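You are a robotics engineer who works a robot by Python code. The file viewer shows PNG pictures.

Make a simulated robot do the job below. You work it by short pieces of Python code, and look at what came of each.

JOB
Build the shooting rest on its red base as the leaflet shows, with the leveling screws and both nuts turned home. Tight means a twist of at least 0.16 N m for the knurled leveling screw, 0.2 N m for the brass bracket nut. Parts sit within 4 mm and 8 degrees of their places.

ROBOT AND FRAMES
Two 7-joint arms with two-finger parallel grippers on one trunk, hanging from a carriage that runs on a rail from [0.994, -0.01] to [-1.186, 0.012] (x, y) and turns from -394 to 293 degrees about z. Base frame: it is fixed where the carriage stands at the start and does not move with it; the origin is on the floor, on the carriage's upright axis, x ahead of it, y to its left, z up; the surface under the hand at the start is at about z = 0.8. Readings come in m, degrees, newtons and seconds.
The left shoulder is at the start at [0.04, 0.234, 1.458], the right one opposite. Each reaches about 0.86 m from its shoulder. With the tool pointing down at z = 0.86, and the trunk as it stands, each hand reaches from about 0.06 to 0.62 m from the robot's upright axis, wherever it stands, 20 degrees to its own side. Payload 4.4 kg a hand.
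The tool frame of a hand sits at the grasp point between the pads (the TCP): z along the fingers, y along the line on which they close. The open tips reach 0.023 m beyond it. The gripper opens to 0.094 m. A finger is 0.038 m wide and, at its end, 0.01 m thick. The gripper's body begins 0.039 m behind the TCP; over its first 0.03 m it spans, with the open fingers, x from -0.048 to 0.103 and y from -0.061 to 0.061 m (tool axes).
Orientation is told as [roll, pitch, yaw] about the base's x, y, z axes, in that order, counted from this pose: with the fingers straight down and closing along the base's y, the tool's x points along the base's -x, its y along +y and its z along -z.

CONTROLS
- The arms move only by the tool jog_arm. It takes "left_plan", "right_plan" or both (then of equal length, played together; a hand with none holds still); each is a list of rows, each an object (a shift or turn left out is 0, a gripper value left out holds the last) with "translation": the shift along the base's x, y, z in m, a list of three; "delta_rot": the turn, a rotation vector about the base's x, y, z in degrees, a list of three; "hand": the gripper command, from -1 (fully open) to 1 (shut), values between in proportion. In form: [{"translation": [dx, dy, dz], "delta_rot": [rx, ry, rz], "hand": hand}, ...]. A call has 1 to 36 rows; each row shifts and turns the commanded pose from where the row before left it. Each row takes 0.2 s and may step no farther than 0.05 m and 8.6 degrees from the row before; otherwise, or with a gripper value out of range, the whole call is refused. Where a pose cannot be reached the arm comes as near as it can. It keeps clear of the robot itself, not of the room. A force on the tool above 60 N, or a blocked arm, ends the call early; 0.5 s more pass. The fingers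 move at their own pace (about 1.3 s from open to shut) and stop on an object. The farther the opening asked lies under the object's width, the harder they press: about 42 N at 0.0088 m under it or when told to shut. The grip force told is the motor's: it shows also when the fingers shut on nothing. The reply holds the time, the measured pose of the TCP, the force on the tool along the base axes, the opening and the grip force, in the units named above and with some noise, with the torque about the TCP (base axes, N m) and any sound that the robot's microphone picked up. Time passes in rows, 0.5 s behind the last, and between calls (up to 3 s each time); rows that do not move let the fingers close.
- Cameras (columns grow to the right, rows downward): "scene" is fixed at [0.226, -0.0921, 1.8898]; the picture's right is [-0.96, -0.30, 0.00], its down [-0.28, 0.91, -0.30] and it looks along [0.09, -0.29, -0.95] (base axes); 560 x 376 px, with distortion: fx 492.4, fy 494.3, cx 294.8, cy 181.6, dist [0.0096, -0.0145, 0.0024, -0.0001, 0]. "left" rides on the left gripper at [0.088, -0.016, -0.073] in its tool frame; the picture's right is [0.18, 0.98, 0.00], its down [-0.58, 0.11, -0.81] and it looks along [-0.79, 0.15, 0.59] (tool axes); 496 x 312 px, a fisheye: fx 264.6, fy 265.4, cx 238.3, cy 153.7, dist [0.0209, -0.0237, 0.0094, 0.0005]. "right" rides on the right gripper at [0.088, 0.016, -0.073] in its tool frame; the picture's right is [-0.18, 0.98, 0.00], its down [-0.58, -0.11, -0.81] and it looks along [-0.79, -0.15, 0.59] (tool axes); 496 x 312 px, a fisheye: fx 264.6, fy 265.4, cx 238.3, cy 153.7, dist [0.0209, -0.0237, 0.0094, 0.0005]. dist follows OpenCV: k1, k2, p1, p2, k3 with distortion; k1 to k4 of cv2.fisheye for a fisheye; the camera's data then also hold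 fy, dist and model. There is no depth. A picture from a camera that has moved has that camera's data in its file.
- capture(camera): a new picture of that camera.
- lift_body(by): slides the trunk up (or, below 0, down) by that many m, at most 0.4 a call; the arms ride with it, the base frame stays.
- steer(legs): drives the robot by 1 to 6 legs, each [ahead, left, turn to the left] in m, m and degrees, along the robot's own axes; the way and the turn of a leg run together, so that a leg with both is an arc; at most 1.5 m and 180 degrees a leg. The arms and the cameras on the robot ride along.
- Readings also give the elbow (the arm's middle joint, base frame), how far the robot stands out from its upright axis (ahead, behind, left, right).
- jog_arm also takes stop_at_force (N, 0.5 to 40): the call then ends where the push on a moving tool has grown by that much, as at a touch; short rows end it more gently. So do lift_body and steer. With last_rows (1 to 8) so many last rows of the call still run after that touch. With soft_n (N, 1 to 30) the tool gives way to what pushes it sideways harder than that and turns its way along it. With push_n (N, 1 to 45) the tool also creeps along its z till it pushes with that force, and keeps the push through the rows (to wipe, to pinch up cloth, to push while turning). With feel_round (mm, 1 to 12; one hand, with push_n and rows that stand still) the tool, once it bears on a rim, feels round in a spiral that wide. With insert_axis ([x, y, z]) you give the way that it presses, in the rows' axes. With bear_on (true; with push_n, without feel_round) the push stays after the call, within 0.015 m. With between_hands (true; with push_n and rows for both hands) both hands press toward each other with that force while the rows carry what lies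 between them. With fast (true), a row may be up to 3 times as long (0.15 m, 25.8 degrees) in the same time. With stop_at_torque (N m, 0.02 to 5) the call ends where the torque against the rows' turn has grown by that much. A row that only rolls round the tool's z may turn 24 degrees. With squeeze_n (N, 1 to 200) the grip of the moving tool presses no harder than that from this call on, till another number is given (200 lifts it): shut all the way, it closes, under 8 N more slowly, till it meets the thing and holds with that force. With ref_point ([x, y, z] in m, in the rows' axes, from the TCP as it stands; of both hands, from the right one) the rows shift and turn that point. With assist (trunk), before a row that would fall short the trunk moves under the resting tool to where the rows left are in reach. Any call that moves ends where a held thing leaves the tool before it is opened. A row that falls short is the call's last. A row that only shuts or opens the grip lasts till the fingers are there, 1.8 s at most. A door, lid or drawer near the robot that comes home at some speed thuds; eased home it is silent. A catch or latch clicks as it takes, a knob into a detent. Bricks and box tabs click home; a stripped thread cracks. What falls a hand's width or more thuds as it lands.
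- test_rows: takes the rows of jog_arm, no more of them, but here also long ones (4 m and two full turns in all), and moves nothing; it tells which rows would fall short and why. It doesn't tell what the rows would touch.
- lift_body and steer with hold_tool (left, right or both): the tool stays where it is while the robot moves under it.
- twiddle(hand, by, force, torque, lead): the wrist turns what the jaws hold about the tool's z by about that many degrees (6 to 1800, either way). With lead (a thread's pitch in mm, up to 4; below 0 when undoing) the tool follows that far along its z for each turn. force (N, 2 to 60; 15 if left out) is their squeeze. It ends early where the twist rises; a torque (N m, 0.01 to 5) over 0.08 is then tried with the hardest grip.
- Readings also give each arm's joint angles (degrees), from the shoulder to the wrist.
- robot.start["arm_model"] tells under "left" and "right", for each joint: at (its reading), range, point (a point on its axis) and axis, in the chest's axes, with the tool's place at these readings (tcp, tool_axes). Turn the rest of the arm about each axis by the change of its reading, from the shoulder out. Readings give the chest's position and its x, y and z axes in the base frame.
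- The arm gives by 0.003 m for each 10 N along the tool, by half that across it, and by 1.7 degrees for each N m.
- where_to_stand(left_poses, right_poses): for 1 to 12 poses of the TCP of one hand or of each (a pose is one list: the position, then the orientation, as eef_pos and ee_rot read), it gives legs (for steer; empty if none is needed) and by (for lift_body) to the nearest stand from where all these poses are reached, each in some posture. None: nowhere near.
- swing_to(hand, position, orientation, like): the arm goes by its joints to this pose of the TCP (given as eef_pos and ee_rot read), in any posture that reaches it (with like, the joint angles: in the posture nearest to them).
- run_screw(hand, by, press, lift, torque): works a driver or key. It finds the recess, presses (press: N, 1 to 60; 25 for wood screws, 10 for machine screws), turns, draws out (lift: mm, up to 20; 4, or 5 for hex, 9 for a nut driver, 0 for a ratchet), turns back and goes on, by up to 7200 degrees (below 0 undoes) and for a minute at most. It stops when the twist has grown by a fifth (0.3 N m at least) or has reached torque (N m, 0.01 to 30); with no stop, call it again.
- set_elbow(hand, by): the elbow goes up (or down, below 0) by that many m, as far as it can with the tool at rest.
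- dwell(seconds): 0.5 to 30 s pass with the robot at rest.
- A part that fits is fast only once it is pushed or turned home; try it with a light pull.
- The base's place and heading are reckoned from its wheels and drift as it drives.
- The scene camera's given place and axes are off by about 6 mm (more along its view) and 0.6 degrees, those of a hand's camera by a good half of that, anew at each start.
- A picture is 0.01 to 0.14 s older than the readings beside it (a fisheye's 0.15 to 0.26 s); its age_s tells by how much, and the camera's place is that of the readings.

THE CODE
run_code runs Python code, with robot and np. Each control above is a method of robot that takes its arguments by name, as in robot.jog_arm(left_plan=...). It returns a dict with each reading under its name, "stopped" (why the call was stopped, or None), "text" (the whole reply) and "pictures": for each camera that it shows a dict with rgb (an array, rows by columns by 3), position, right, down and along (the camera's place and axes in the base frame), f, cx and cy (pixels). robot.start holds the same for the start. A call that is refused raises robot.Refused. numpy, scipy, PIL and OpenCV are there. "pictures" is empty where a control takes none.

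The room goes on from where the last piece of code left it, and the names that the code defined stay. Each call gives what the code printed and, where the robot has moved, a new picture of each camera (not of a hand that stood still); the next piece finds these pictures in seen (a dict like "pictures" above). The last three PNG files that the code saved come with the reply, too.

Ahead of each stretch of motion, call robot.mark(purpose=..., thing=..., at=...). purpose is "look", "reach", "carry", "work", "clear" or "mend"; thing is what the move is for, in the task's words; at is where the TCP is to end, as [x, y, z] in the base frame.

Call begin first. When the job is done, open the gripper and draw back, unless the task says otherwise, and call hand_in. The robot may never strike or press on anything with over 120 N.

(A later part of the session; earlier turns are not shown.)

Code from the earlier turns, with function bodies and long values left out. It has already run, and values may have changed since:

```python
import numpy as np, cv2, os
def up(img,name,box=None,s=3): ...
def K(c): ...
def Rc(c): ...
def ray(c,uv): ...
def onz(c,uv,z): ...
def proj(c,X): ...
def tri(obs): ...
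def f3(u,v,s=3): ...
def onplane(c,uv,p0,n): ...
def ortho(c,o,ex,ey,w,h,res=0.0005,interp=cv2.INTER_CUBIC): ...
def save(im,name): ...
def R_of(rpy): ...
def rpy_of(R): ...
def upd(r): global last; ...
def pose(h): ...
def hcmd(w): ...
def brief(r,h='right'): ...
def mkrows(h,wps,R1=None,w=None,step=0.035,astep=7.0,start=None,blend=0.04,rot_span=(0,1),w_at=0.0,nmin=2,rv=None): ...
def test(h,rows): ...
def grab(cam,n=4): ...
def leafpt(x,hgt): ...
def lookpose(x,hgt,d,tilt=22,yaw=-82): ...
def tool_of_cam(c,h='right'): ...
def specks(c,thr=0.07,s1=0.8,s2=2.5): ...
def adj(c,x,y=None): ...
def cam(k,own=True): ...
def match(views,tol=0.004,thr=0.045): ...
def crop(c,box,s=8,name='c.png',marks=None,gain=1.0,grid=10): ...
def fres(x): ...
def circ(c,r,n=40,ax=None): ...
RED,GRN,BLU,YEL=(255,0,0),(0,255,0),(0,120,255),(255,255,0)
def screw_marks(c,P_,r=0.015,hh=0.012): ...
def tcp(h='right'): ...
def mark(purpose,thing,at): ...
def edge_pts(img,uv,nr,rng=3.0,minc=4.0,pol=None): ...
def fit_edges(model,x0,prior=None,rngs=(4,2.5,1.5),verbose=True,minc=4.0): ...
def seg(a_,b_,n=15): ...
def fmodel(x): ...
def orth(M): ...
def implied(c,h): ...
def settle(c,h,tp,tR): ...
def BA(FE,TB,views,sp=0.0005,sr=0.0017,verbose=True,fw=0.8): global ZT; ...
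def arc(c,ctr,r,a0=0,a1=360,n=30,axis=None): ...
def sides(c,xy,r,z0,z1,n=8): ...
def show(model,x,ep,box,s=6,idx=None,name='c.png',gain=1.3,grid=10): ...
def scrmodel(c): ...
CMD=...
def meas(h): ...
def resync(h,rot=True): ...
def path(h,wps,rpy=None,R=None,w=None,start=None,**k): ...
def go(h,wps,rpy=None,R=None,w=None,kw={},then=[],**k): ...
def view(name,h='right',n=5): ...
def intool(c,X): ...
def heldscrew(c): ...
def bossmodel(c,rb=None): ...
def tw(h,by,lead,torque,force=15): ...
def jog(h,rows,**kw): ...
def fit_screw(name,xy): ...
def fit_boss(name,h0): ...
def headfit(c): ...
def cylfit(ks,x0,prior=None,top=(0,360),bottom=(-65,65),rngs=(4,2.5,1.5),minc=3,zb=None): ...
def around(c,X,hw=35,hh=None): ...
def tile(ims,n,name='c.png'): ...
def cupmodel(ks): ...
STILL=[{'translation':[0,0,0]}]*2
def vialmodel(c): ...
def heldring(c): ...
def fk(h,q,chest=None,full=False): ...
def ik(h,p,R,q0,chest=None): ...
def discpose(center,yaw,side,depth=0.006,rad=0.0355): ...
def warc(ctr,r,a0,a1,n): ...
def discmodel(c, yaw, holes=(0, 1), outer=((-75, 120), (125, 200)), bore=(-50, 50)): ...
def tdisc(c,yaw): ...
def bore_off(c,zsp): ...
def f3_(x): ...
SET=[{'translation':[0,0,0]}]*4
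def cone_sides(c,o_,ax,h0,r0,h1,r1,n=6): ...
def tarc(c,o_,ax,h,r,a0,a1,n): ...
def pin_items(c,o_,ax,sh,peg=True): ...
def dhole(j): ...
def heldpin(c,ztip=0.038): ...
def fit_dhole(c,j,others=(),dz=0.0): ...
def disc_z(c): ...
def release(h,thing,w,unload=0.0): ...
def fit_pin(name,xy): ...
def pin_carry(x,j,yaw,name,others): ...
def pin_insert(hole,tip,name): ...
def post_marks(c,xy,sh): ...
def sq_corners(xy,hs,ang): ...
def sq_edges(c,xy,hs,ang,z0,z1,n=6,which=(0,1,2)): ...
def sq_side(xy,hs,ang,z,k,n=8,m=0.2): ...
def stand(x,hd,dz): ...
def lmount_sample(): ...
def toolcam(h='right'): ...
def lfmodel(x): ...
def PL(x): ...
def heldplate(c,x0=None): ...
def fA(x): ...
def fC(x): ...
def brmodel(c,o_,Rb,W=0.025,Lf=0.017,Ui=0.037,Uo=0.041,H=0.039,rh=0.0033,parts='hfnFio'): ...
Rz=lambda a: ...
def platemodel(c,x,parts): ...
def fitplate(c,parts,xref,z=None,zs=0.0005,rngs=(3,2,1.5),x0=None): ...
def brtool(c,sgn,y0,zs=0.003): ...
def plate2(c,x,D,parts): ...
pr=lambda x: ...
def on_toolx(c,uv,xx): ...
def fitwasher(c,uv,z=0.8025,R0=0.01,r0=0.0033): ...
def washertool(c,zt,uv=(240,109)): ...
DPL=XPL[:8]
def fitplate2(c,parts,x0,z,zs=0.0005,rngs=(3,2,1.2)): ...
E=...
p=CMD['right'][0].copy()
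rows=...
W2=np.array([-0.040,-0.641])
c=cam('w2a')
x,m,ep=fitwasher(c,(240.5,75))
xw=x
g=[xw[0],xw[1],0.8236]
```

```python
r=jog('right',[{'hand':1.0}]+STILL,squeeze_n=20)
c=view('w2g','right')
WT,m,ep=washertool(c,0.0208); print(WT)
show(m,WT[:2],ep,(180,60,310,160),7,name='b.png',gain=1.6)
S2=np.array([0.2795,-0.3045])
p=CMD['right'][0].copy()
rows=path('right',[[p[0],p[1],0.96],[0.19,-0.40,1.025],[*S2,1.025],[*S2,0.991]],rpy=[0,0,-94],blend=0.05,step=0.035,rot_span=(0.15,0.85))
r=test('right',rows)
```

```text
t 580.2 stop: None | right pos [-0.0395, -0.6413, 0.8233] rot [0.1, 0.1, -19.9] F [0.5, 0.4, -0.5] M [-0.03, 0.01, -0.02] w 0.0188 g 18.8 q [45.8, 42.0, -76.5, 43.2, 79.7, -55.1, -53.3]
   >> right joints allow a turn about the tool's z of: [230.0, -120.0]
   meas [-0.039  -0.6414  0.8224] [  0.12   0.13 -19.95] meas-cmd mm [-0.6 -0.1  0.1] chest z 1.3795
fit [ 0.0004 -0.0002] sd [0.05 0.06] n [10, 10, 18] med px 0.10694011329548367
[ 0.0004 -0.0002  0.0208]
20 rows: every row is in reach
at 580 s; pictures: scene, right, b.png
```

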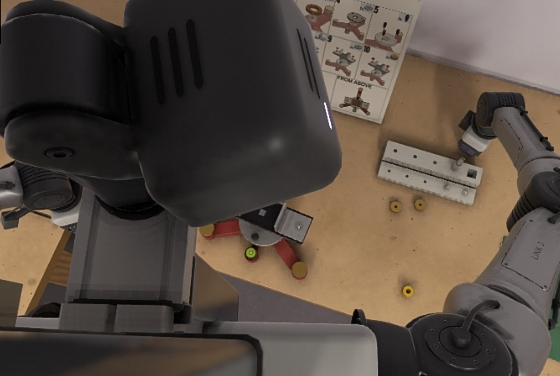

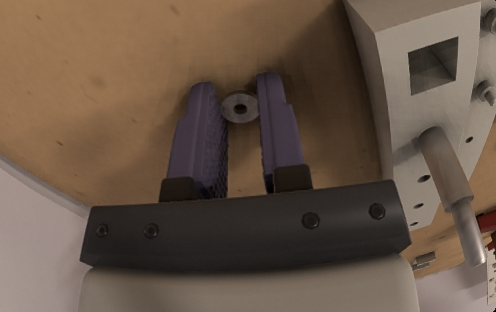

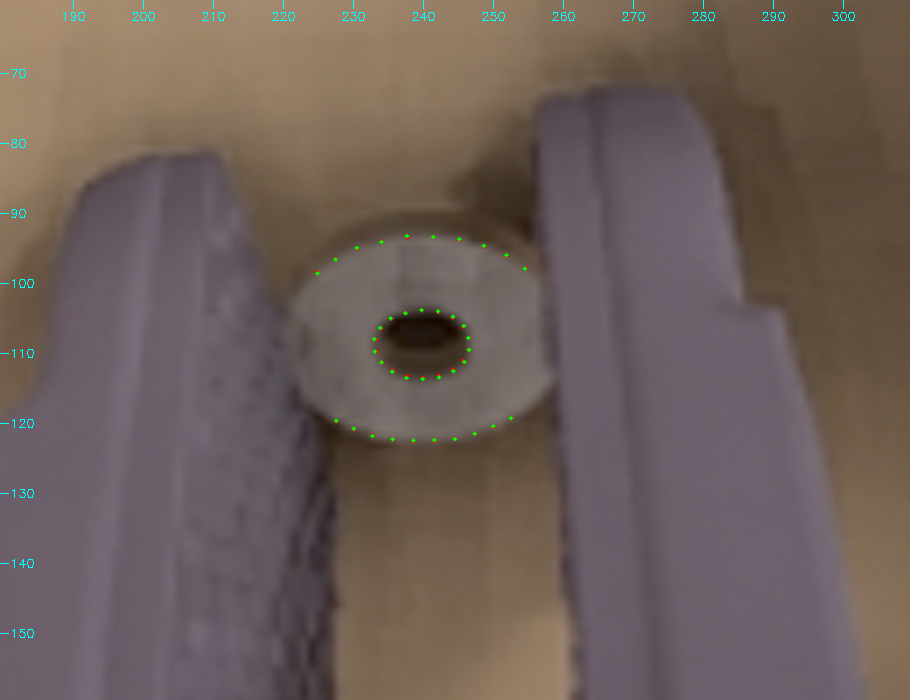

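```python
mark('carry','second grey washer',[*S2,0.957])
rows=path('right',[[p[0],p[1],0.96],[0.19,-0.40,1.025],[*S2,1.025],[*S2,0.978]],rpy=[0,0,-94],blend=0.05,step=0.035,rot_span=(0.15,0.85))
jog('right',rows+SET)
c=view('w2h','right')
pp3=[('end',-1,0.024,0.004),('far',0.015,0.025),('nb',-0.092,-0.06),('nb',0.05,0.09),('nl',-0.03,0.03)]
x,m,ep=fitplate2(c,pp3,[0.357,-0.3122,0.9305,-0.0098],0.9302+(CMD['right'][0][2]-c['meas'][0][2]))
WT,_,_=washertool(c,0.0208)
st=x[:3]+Rz(x[3]*10)@[-DPL[0],0,0]; wc=c['tp']+c['tR']@WT; print('stud',st,'washer',wc,'stud-washer mm',(st-wc)*1e3)
show(m,x,ep,(180,0,496,140),6,name='a.png',gain=1.6)
crop(c,(215,60,270,130),12,'b.png',[(proj(c,circ(st+[0,0,0.0195],0.0028,16)),RED),(proj(c,circ(st+[0,0,0.0042],0.0035,16)),GRN),(proj(c,circ(wc,0.0033,16)),BLU)],gain=1.2)
```

```text
t 585.3 stop: None | right pos [0.2786, -0.3054, 0.9801] rot [0.2, 0.0, -93.9] F [0.3, 0.4, -0.8] M [-0.04, 0.01, 0.04] w 0.0176 g 20.9 q [38.7, 33.7, -81.8, 126.9, 43.2, -96.6, 107.0]
   >> right joints allow a turn about the tool's z of: [90.0, -320.0]
   meas [ 0.2793 -0.3055  0.9794] [  0.2   -0.01 -93.86] meas-cmd mm [-0.2 -1.   1.4] chest z 1.3794
fit [ 0.3558 -0.3108  0.9294 -0.0095] sd [0.11 0.12 0.21 0.06] n [8, 14, 12, 12, 12] med px 0.10363983734247954
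yaw -5.453150832460931
fit [-0.0006 -0.0001] sd [0.09 0.09] n [6, 1, 12] med px 0.16693047478974424
stud [ 0.2788 -0.3035  0.9294] washer [ 0.2794 -0.3051  0.9572] stud-washer mm [ -0.6416   1.6729 -27.8458]
at 585 s; pictures: scene, right, a.png, b.png
```

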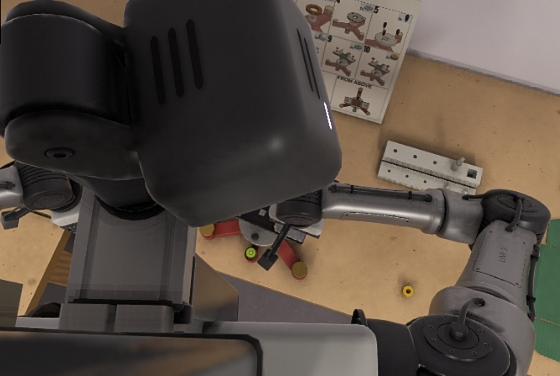

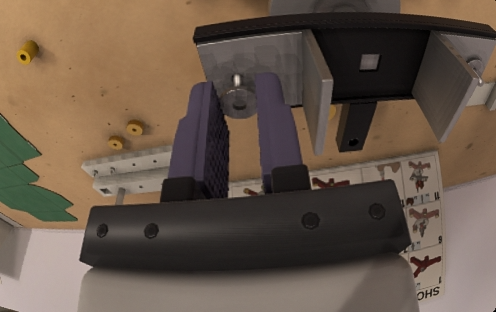

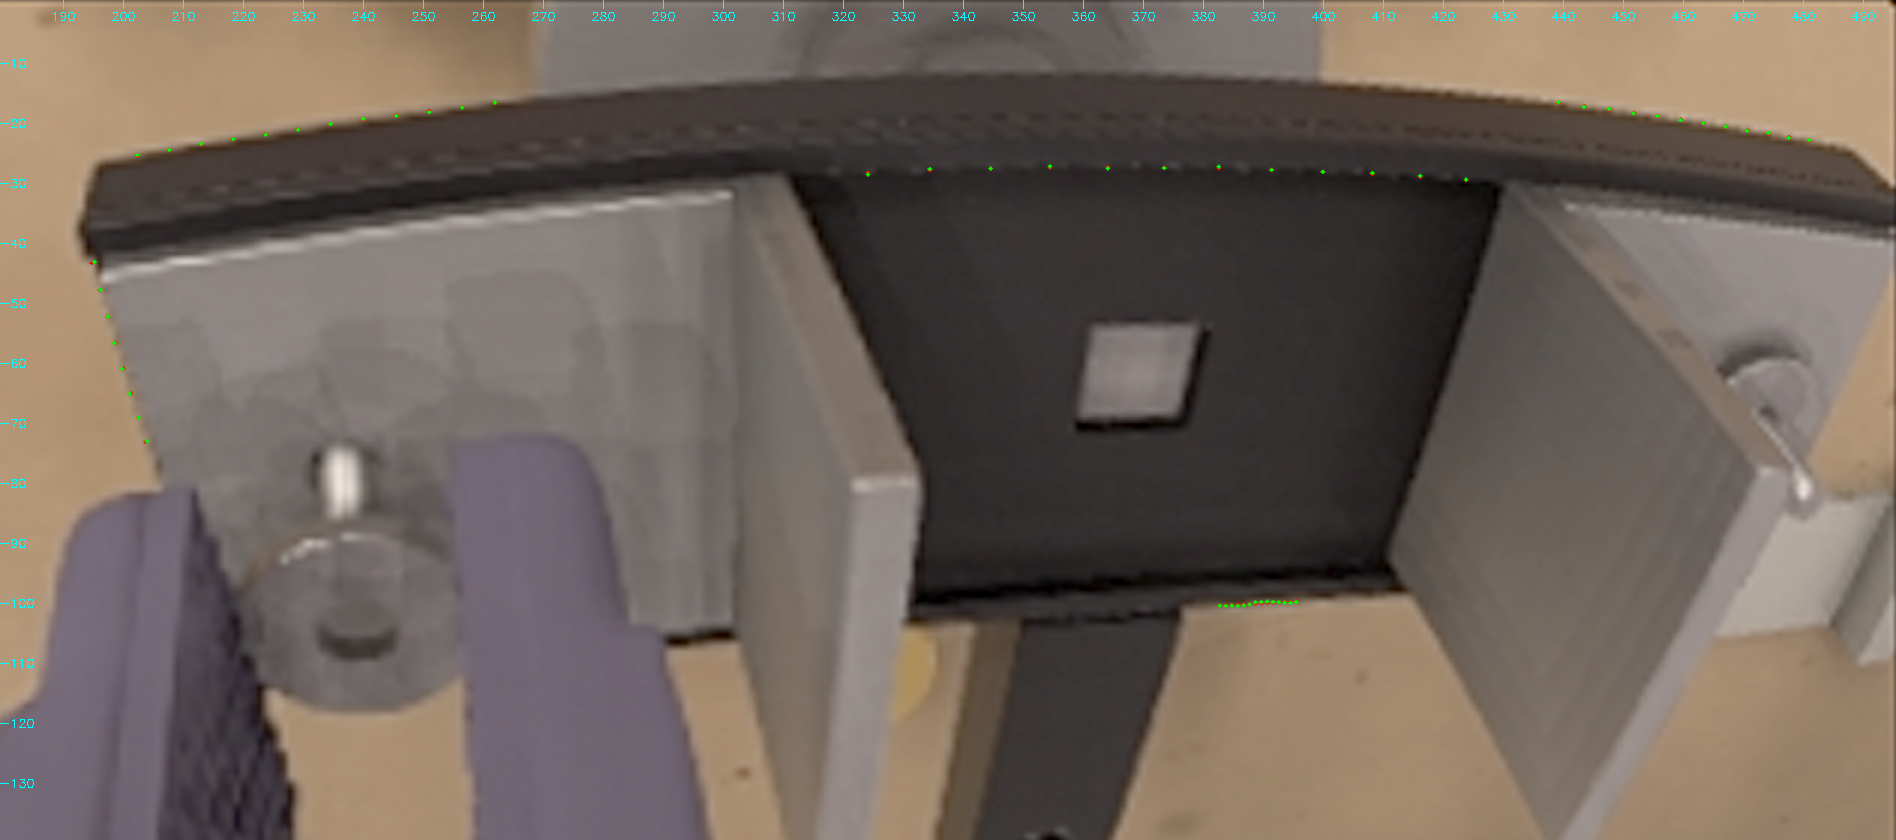

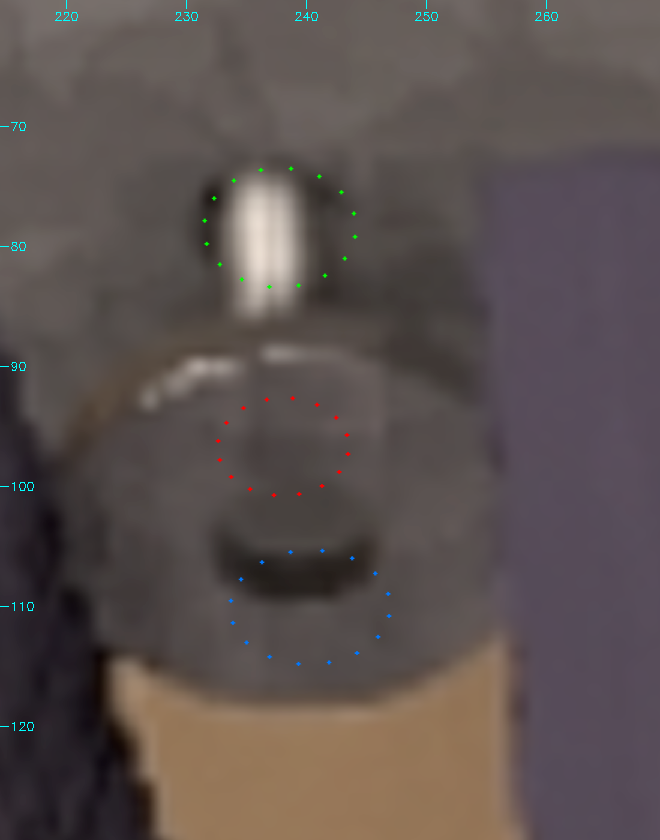

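```python
def washer3(c,uv,zt=0.0208):
    img=c['rgb']; p=intool(c,onz(c,uv,(c['tp']+c['tR']@np.array([0,0,zt]))[2]))
    def m(x):
        o_=c['tp']+c['tR']@np.array([x[0],x[1],x[2]]); ax=c['tR']@np.array([np.sin(x[3]*10),0,-np.cos(x[3]*10)])
        return [(img,c,*tarc(c,o_,ax,0,0.01,-45,45,10)),(img,c,*tarc(c,o_,ax,0,0.01,135,225,12)),(img,c,*tarc(c,o_,ax,0,0.0034,100,260,10))]
    x,ep=fit_edges(m,[p[0],p[1],zt,0],lambda x:[(x[2]-zt)/0.0002],rngs=(1.5,1.0),minc=2.0); print('tilt',np.degrees(x[3]*10)); return x,m,ep
xa,_,_=washer3(cam('w2g'),(239.7,108.7))
xb,m,ep=washer3(c,(239,104.3))
show(m,xb,ep,(210,80,270,130),14,name='b.png',gain=1.4)
wc=c['tp']+c['tR']@xb[:3]; print('stud-washer mm',(st-wc)*1e3)
```

```text
fit [ 0.0004 -0.0002  0.0208  0.0003] sd [0.2  0.08 0.2  0.7 ] n [10, 12, 10] med px 0.10258334934839235
tilt 0.197953057861751
fit [ 0.0032 -0.0001  0.0208 -0.0006] sd [0.19 0.08 0.2  0.88] n [10, 12, 10] med px 0.1864221869163503
tilt -0.3565443376611316
stud-washer mm [ -0.9401  -2.1506 -27.8294]
at 585 s; pictures: b.png
```

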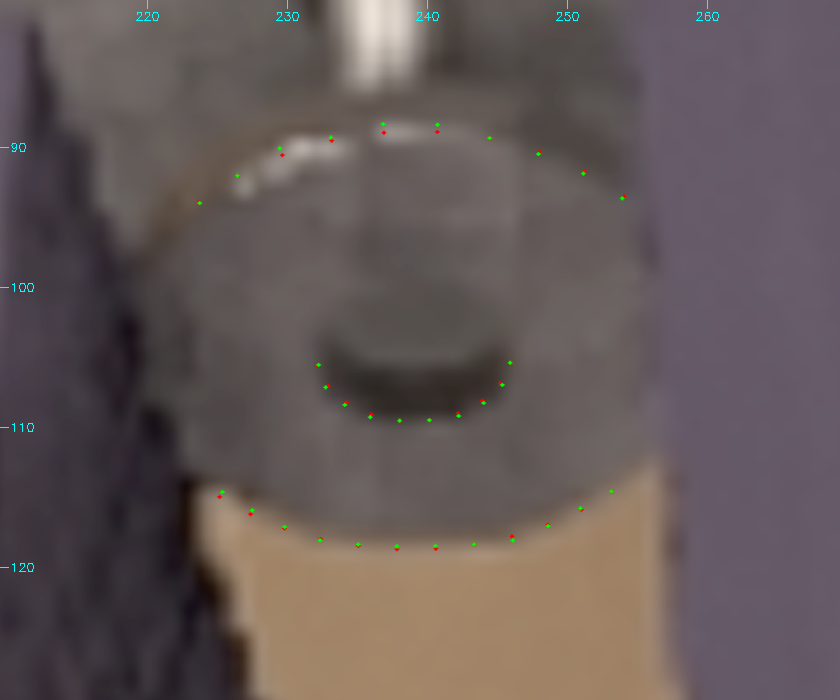

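```python
jog('right',[{'translation':[-0.0009,-0.0021,-0.002]},{'translation':[0,0,-0.002]}]+SET)
c=view('w2i','right')
x,m,ep=fitplate2(c,pp3,[0.3558,-0.3108,0.9294,-0.0095],0.9302+(CMD['right'][0][2]-c['meas'][0][2]))
xb,_,_=washer3(c,(239,104.3))
st=x[:3]+Rz(x[3]*10)@[-DPL[0],0,0]; wc=c['tp']+c['tR']@xb[:3]; print('stud',st,'washer',wc,'stud-washer mm',(st-wc)*1e3)
crop(c,(215,60,270,130),12,'b.png',[(proj(c,circ(st+[0,0,0.0195],0.0028,16)),RED),(proj(c,circ(st+[0,0,0.0042],0.0035,16)),GRN),(proj(c,circ(wc,0.0033,16)),BLU)],gain=1.2)
```

```text
t 586.6 stop: None | right pos [0.2786, -0.3061, 0.9749] rot [0.2, 0.0, -93.9] F [1.0, -0.3, -0.5] M [-0.02, 0.0, -0.02] w 0.0176 g 21.0 q [38.4, 33.9, -81.9, 126.2, 42.9, -95.9, 106.5]
   >> right joints allow a turn about the tool's z of: [90.0, -320.0]
   meas [ 0.2785 -0.3062  0.9746] [  0.22   0.05 -93.92] meas-cmd mm [-0.1  0.4  0.6] chest z 1.3794
fit [ 0.3558 -0.3113  0.9299 -0.0097] sd [0.1  0.11 0.18 0.06] n [8, 14, 12, 12, 12] med px 0.10119711363645092
yaw -5.539043975173625
fit [ 0.0032 -0.0001  0.0208  0.    ] sd [0.19 0.08 0.2  0.91] n [10, 12, 10] med px 0.17972137849453224
tilt 0.019626148324754015
stud [ 0.2788 -0.3039  0.9299] washer [ 0.2788 -0.3034  0.9532] stud-washer mm [  0.0064  -0.4725 -23.3354]
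at 587 s; pictures: scene, right, b.png
```

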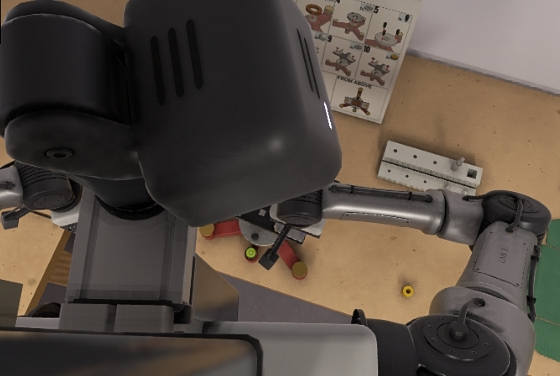

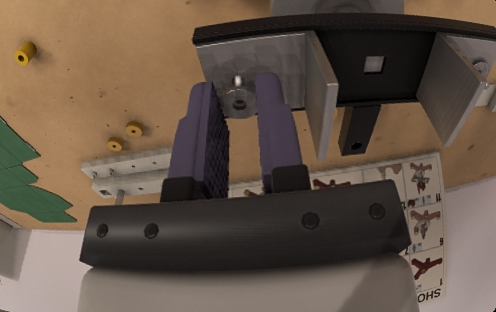

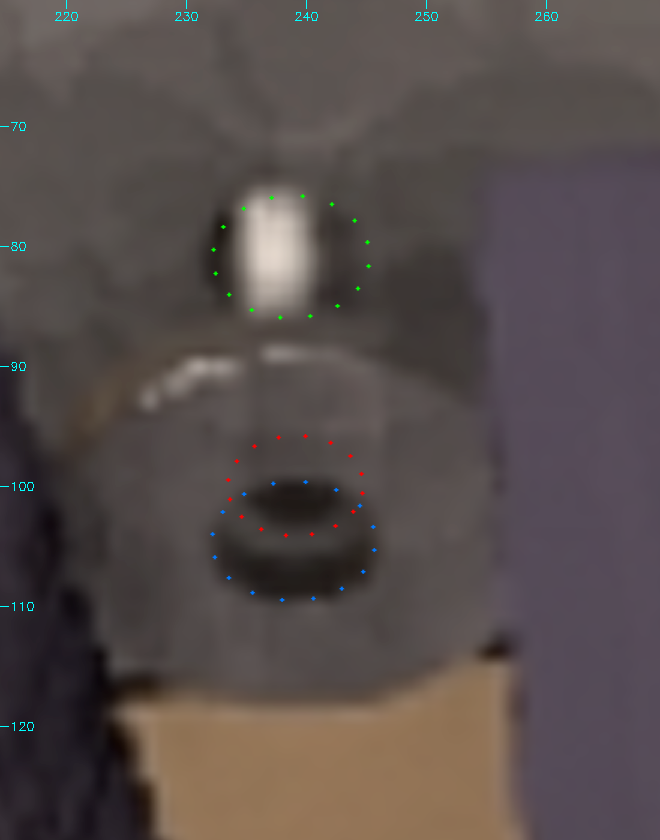

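```python
rows=[{'translation':[0,-0.0002,-0.002]}]+[{'translation':[0,0,-0.002]}]*2+[{'translation':[0,0,-0.003]}]*5
r=jog('right',rows,stop_at_force=3)
c=view('w2j','right')
crop(c,(180,60,310,160),9,'b.png',gain=1.6,grid=10)
```

```text
t 589.0 stop: stopped in row 8 (right hand): the force on the tool changed by as much as was asked; the commanded pose now lies on the row's line, as far along as the tool got | right pos [0.2777, -0.3069, 0.9568] rot [0.2, 0.0, -93.9] F [-0.2, -0.4, 2.1] M [0.0, -0.01, -0.01] w 0.0176 g 21.3 q [37.2, 34.0, -82.6, 123.8, 41.1, -93.6, 105.1]
   >> right joints allow a turn about the tool's z of: [110.0, -320.0]
   meas [ 0.2781 -0.3076  0.9568] [  0.21   0.01 -93.87] meas-cmd mm [-0.5 -0.8  0. ] chest z 1.3794
at 589 s; pictures: scene, right, b.png
```

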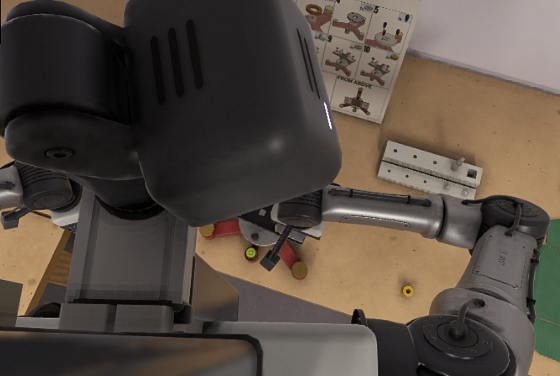

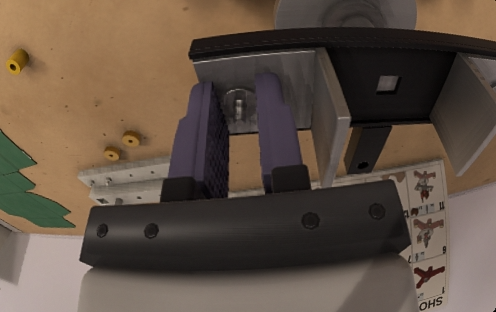

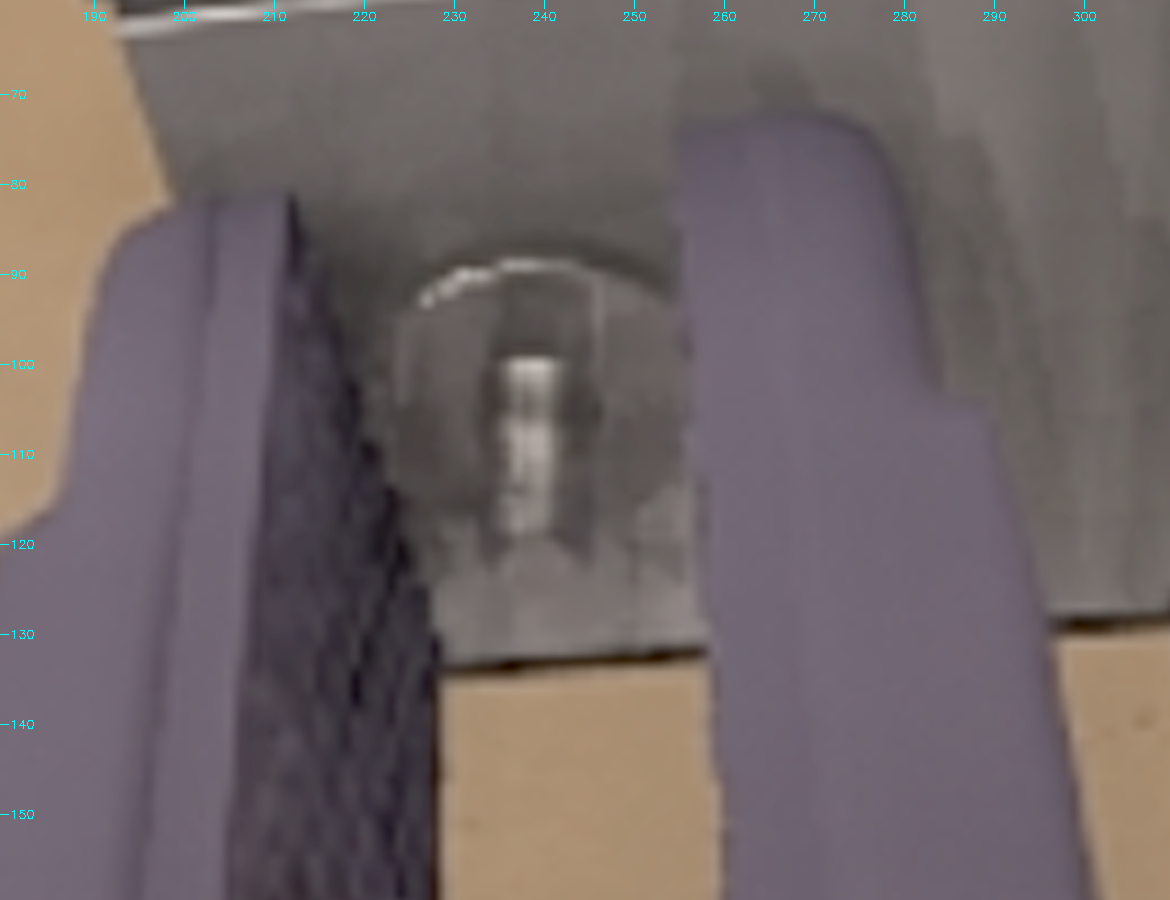

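```python
N1=np.array([0.0916,-0.4405]); N2=np.array([0.0406,-0.4615])
p=CMD['right'][0].copy()
mark('clear','second grey washer',p+[0,0,0.05])
jog('right',[{'translation':[0,0,0.0007],'hand':hcmd(0.027)},{'hand':hcmd(0.027)}])
p=CMD['right'][0].copy()
mark('reach','first brass nut',[*N1,0.826])
rows=path('right',[[p[0],p[1],1.005],[0.19,-0.36,0.99],[*N1,0.91],[*N1,0.863]],rpy=[0,0,-90],w=0.038,w_at=0.25,blend=0.04,step=0.035)
jog('right',rows+SET)
c=view('n1a','right')
crop(c,(0,0,496,312),3,'a.png',[(proj(c,circ([*N1,0.812],0.012)),RED),(proj(c,circ([*N2,0.812],0.012)),RED)],gain=1.3,grid=20)
crop(c,(200,35,280,115),12,'b.png',gain=1.3)
```

```text
t 589.8 stop: None | right pos [0.2759, -0.3073, 0.9578] rot [0.2, 0.0, -93.9] F [0.1, -0.7, 1.1] M [-0.03, -0.01, -0.01] w 0.0267 g 0.0 q [37.2, 34.0, -82.5, 124.0, 41.2, -93.7, 105.2]
   >> right joints allow a turn about the tool's z of: [110.0, -320.0]
   meas [ 0.2768 -0.3076  0.9574] [  0.28  -0.02 -93.89] meas-cmd mm [-1.8 -0.8 -0. ] chest z 1.3794
t 593.0 stop: None | right pos [0.0909, -0.439, 0.8615] rot [-0.2, -0.3, -90.0] F [0.0, 0.6, -0.3] M [-0.01, 0.03, 0.0] w 0.038 g 0.1 q [34.8, 55.3, -79.9, 102.8, 49.1, -63.6, 70.9]
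   >> right joints allow a turn about the tool's z of: [180.0, -270.0]
   meas [ 0.0914 -0.4395  0.8615] [ -0.21  -0.3  -90.04] meas-cmd mm [-0.2  1.  -1.5] chest z 1.3794
at 593 s; pictures: scene, right, a.png, b.png
```

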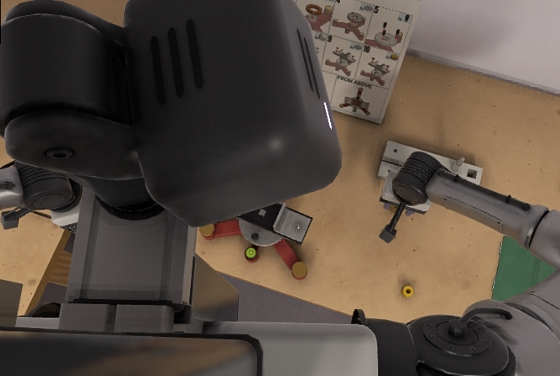

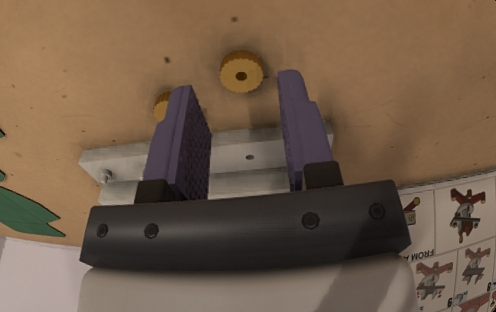

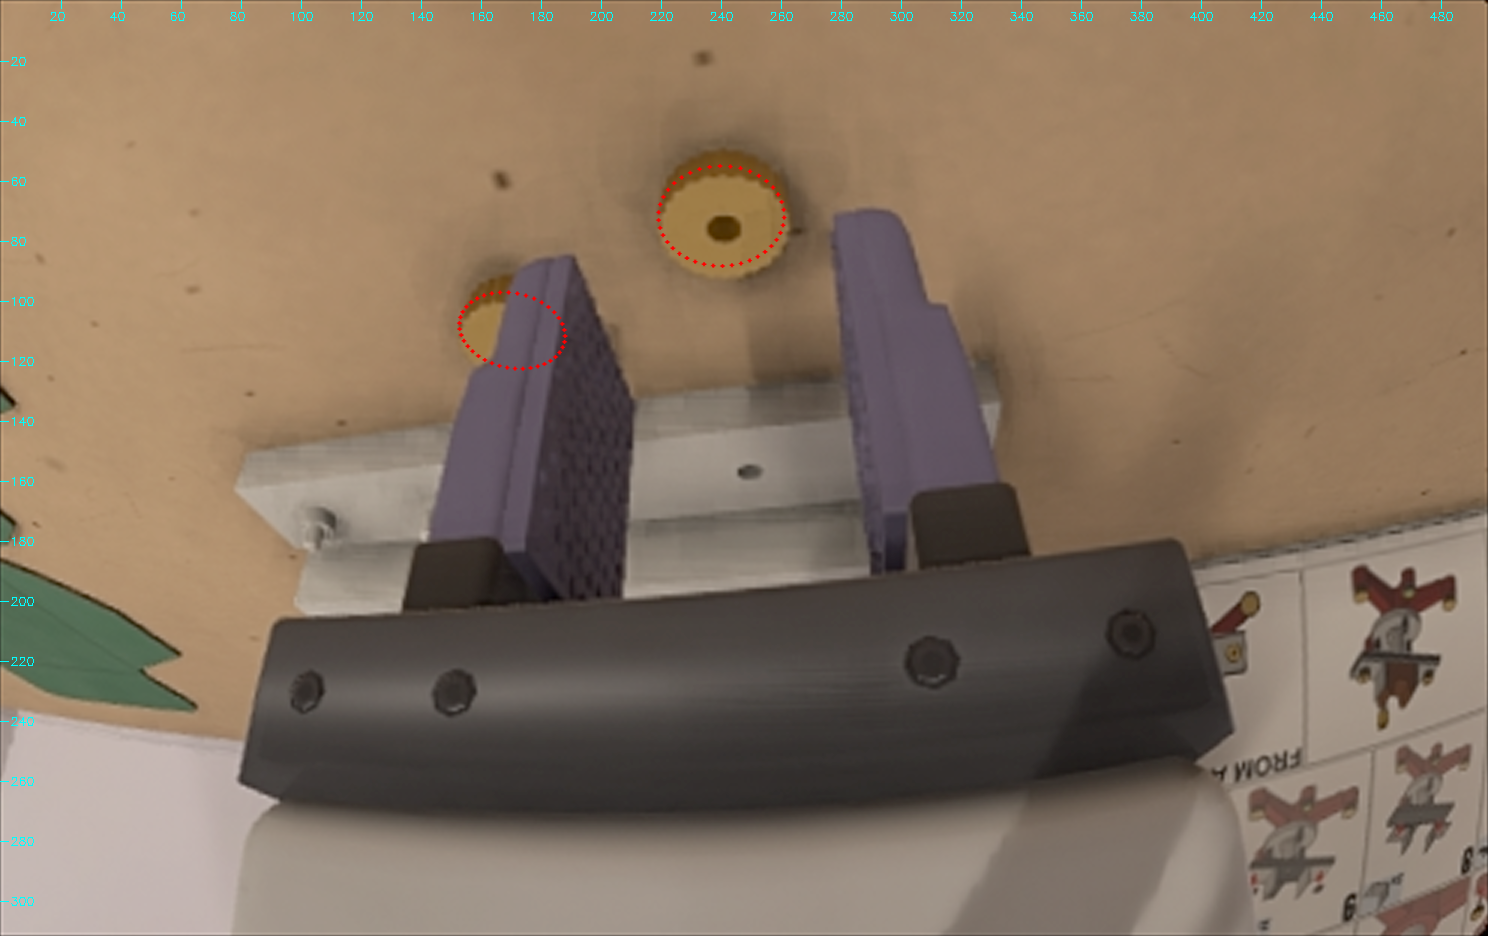

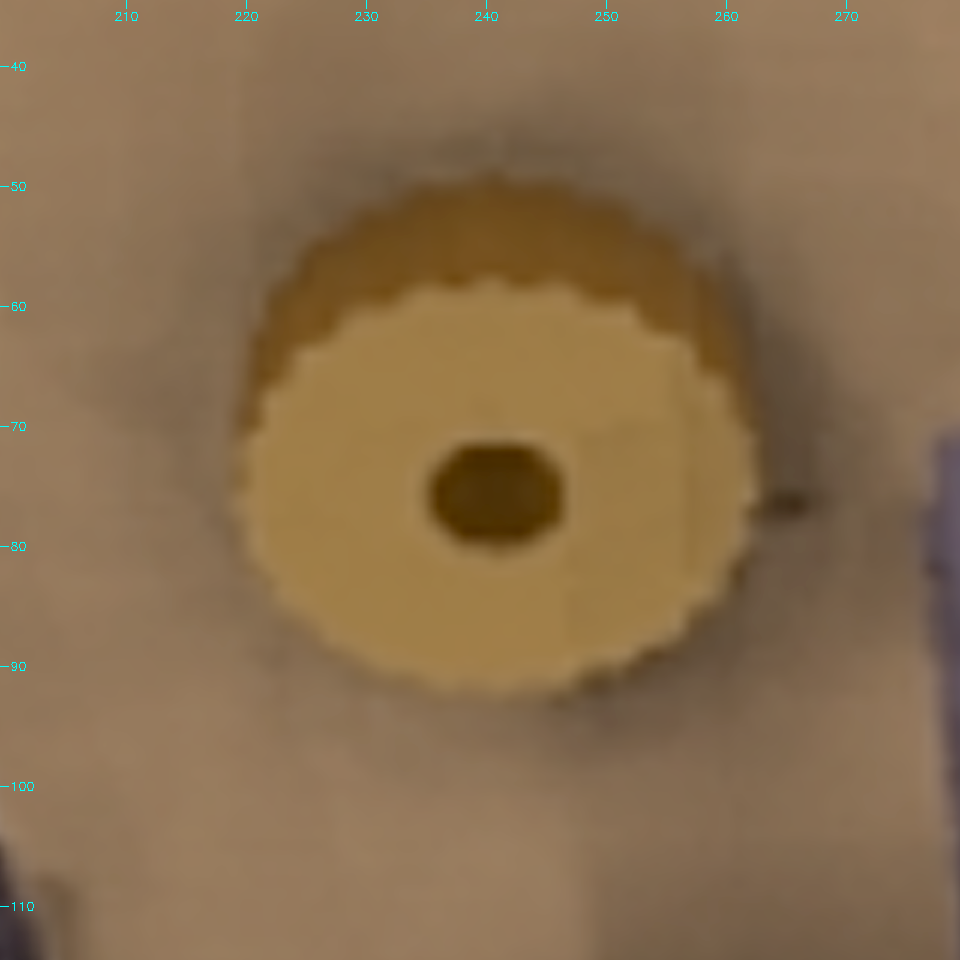

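```python
def fitnut(c,uv):
    z0=0.8003+(c['tp'][2]-c['meas'][0][2]); img=c['rgb']; p=onz(c,uv,z0+0.01)
    m=lambda x:[(img,c,*arc(c,[x[0],x[1],z0+x[2]],x[3],0,360,60)),(img,c,*arc(c,[x[0],x[1],z0+x[2]],x[4],0,360,18)),(img,c,*arc(c,[x[0],x[1],z0],x[3],-65,65,24))]
    x,ep=fit_edges(m,[p[0],p[1],0.01,0.012,0.0032],rngs=(2.5,1.5)); return x,m,ep
c=cam('n1a'); xn,m,ep=fitnut(c,(241,75.7))
show(m,xn,ep,(200,35,280,115),10,name='b.png',gain=1.3)
print('rack front edge',onz(c,(240,130),0.8018),onz(c,(120,146),0.8018))
```

```text
fit [ 0.0916 -0.4439  0.0093  0.0125  0.0033] sd [0.04 0.1  0.15 0.05 0.05] n [60, 18, 24] med px 0.15067264290204255
rack front edge [ 0.0807 -0.502   0.8018] [-0.0269 -0.5016  0.8018]
at 593 s; pictures: b.png
```

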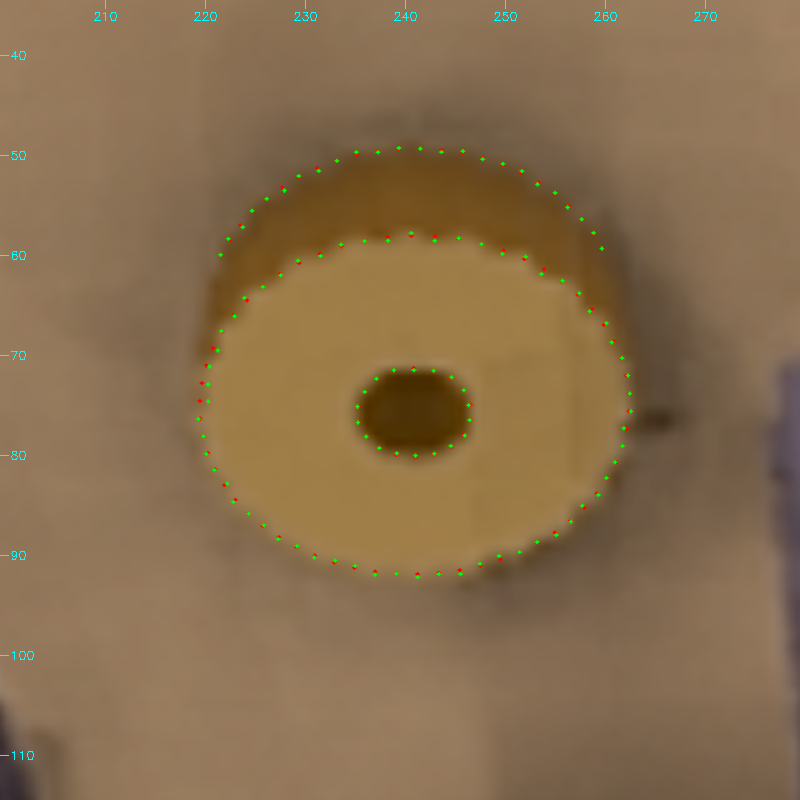

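```python
g=[xn[0],xn[1]-0.0002,0.8262]
mark('reach','first brass nut',g)
go('right',[[g[0],g[1],0.845],g],w=0.034,step=0.015,blend=0.01,then=STILL)
c=view('n1b','right'); x,m,ep=fitnut(c,(240.5,114)); print('nut in tool',intool(c,[x[0],x[1],0.8003+x[2]+(c['tp'][2]-c['meas'][0][2])]))
show(m,x,ep,(180,60,310,160),7,name='b.png',gain=1.3)
```

```text
t 594.3 stop: None | right pos [0.0916, -0.4439, 0.824] rot [-0.2, -0.2, -90.0] F [0.2, 0.5, -1.0] M [-0.02, -0.01, 0.0] w 0.0339 g 0.0 q [33.1, 51.7, -80.2, 95.6, 48.3, -60.0, 68.7]
   >> right joints allow a turn about the tool's z of: [180.0, -270.0]
   meas [ 0.0925 -0.4444  0.8241] [ -0.17  -0.25 -90.02] meas-cmd mm [ 0.9 -0.4 -2.1] chest z 1.3794
fit [ 0.0902 -0.4423  0.0093  0.0125  0.0031] sd [0.04 0.09 0.1  0.05 0.05] n [60, 18, 24] med px 0.17194913560501665
nut in tool [ 0.0018 -0.0013  0.0145]
at 594 s; pictures: scene, right, b.png
```

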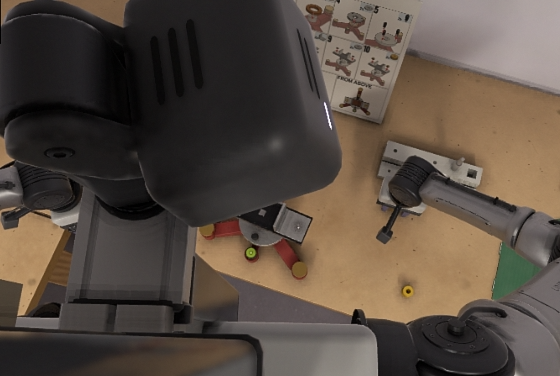

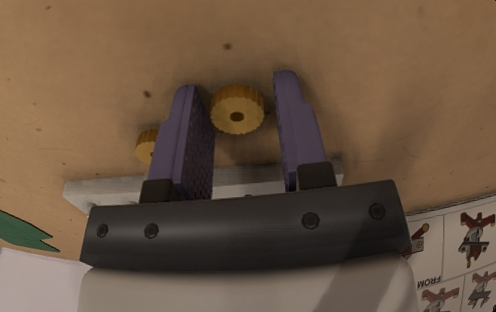

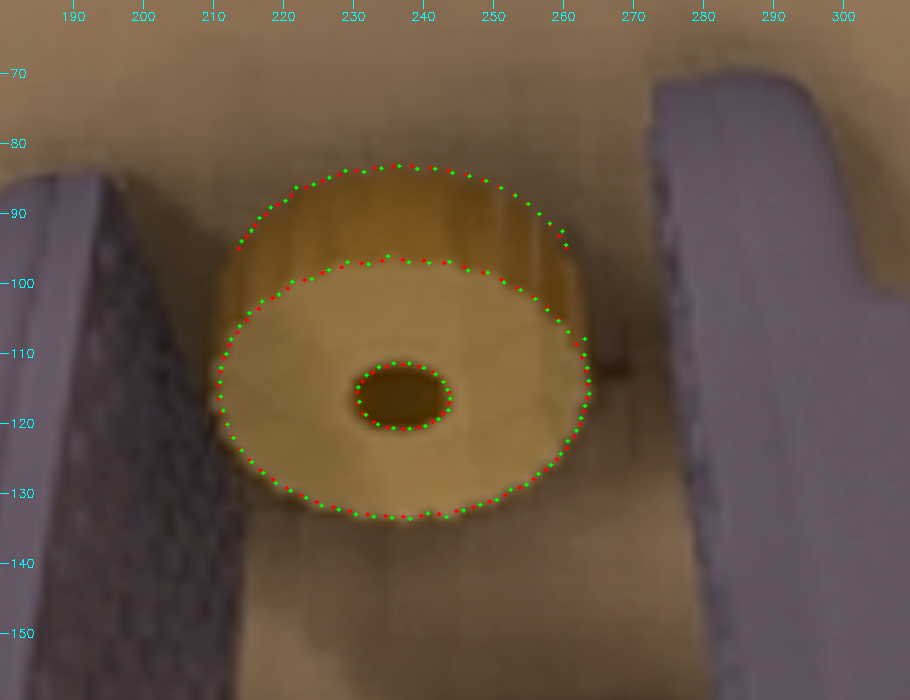

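```python
jog('right',[{'translation':[-0.0013,0.002,0.001]},{'hand':1.0}]+STILL,squeeze_n=30)
c=view('n1g','right')
def nuttool(c,zt,uv=(240,114)):
    img=c['rgb']; ax=-c['tR'][:,2]
    p=intool(c,onz(c,uv,(c['tp']+c['tR']@np.array([0,0,zt]))[2]))
    def m(x):
        o_=c['tp']+c['tR']@np.array(x[:3])
        return [(img,c,*tarc(c,o_,ax,0,0.0125,-45,45,16)),(img,c,*tarc(c,o_,ax,0,0.0125,140,220,16)),(img,c,*tarc(c,o_,ax,0,0.0032,0,360,18)),(img,c,*tarc(c,o_,ax,-0.0093,0.0125,-45,45,16))]
    x,ep=fit_edges(m,[p[0],p[1],zt],lambda x:[(x[2]-zt)/0.0003],rngs=(2,1.2),minc=2.5); return x,m,ep
NT,m,ep=nuttool(c,c['meas'][0][2]-0.8096)
show(m,NT,ep,(180,60,310,160),7,name='b.png',gain=1.3)
```

```text
t 596.2 stop: None | right pos [0.0902, -0.441, 0.8264] rot [-0.2, -0.3, -90.0] F [0.1, -0.2, -0.1] M [0.0, -0.02, 0.0] w 0.0219 g 27.8 q [32.9, 52.2, -80.1, 96.3, 48.2, -60.0, 68.9]
   >> right joints allow a turn about the tool's z of: [180.0, -270.0]
   meas [ 0.0901 -0.4417  0.826 ] [ -0.18  -0.3  -90.05] meas-cmd mm [-0.2  0.3 -1.2] chest z 1.3794
fit [ 0.0002 -0.0003  0.0158] sd [0.21 0.06 0.22] n [16, 16, 18, 16] med px 0.08645134042270272
at 596 s; pictures: scene, right, b.png
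```

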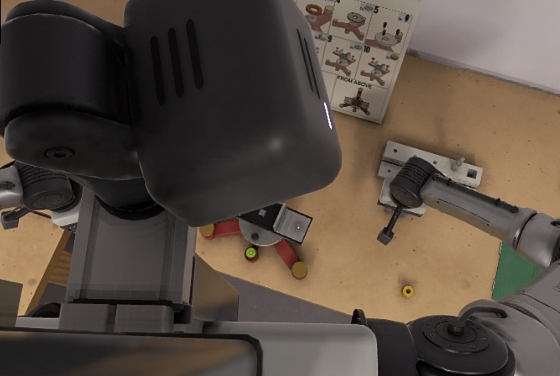

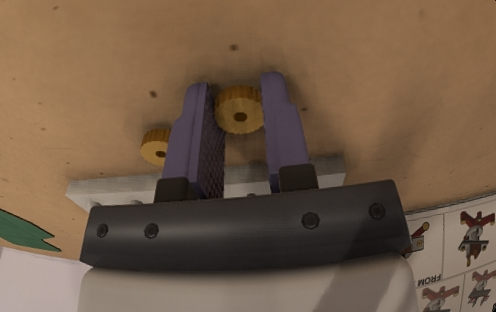

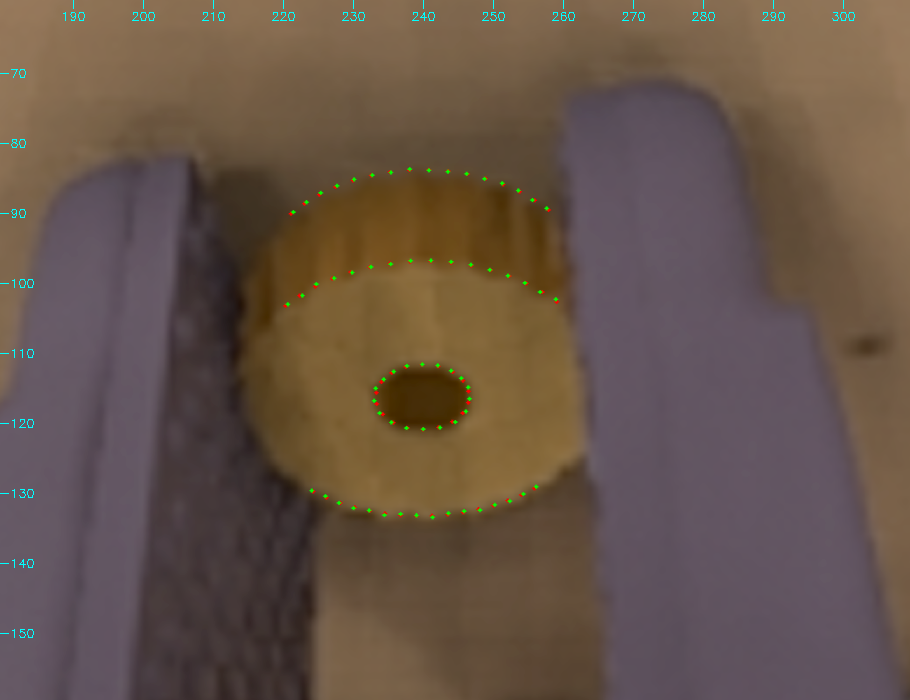

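```python
S2=np.array([0.2788,-0.3038])
p=CMD['right'][0].copy()
mark('carry','first brass nut',[*S2,0.966])
rows=path('right',[[p[0],p[1],0.93],[0.21,-0.35,1.02],[*S2,1.02],[*S2,0.978]],rpy=[0,0,-94],blend=0.05,step=0.035)
jog('right',rows+SET)
c=view('n1h','right')
x,m,ep=fitplate2(c,pp3,[0.3558,-0.3110,0.9298,-0.0096],0.9302+(CMD['right'][0][2]-c['meas'][0][2]))
NT,m2,ep2=nuttool(c,NT[2],(240,116))
st=x[:3]+Rz(x[3]*10)@[-DPL[0],0,0]; wc=c['tp']+c['tR']@NT; print('stud',st,'nut',wc,'stud-nut mm',(st-wc)*1e3)
show(m,x,ep,(180,0,496,140),6,name='a.png',gain=1.6)
crop(c,(205,50,280,140),10,'b.png',[(proj(c,circ(st+[0,0,0.0195],0.0028,16)),RED),(proj(c,circ(st+[0,0,0.0063],0.01,36)),GRN),(proj(c,circ(wc,0.0033,16)),BLU)],gain=1.2)
```

```text
t 599.9 stop: None | right pos [0.278, -0.3026, 0.9779] rot [-0.2, 0.2, -93.8] F [0.0, -0.7, -1.0] M [-0.01, 0.02, -0.03] w 0.0219 g 27.4 q [38.8, 33.7, -82.3, 126.6, 43.3, -96.4, 106.9]
   >> right joints allow a turn about the tool's z of: [90.0, -320.0]
   meas [ 0.2783 -0.3034  0.9771] [ -0.15   0.14 -93.74] meas-cmd mm [-0.5  0.4 -0.9] chest z 1.3797
fit [ 0.3568 -0.3116  0.9317 -0.0105] sd [0.1  0.12 0.2  0.06] n [8, 14, 12, 12, 12] med px 0.09518552616138666
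yaw -6.020618953003057
fit [-0.0007 -0.0004  0.0165] sd [0.3  0.09 0.32] n [16, 16, 18, 16] med px 0.20377208631496088
stud [ 0.2798 -0.3035  0.9317] nut [ 0.2783 -0.3044  0.9615] stud-nut mm [  1.4811   0.9086 -29.7555]
at 600 s; pictures: scene, right, a.png, b.png
```

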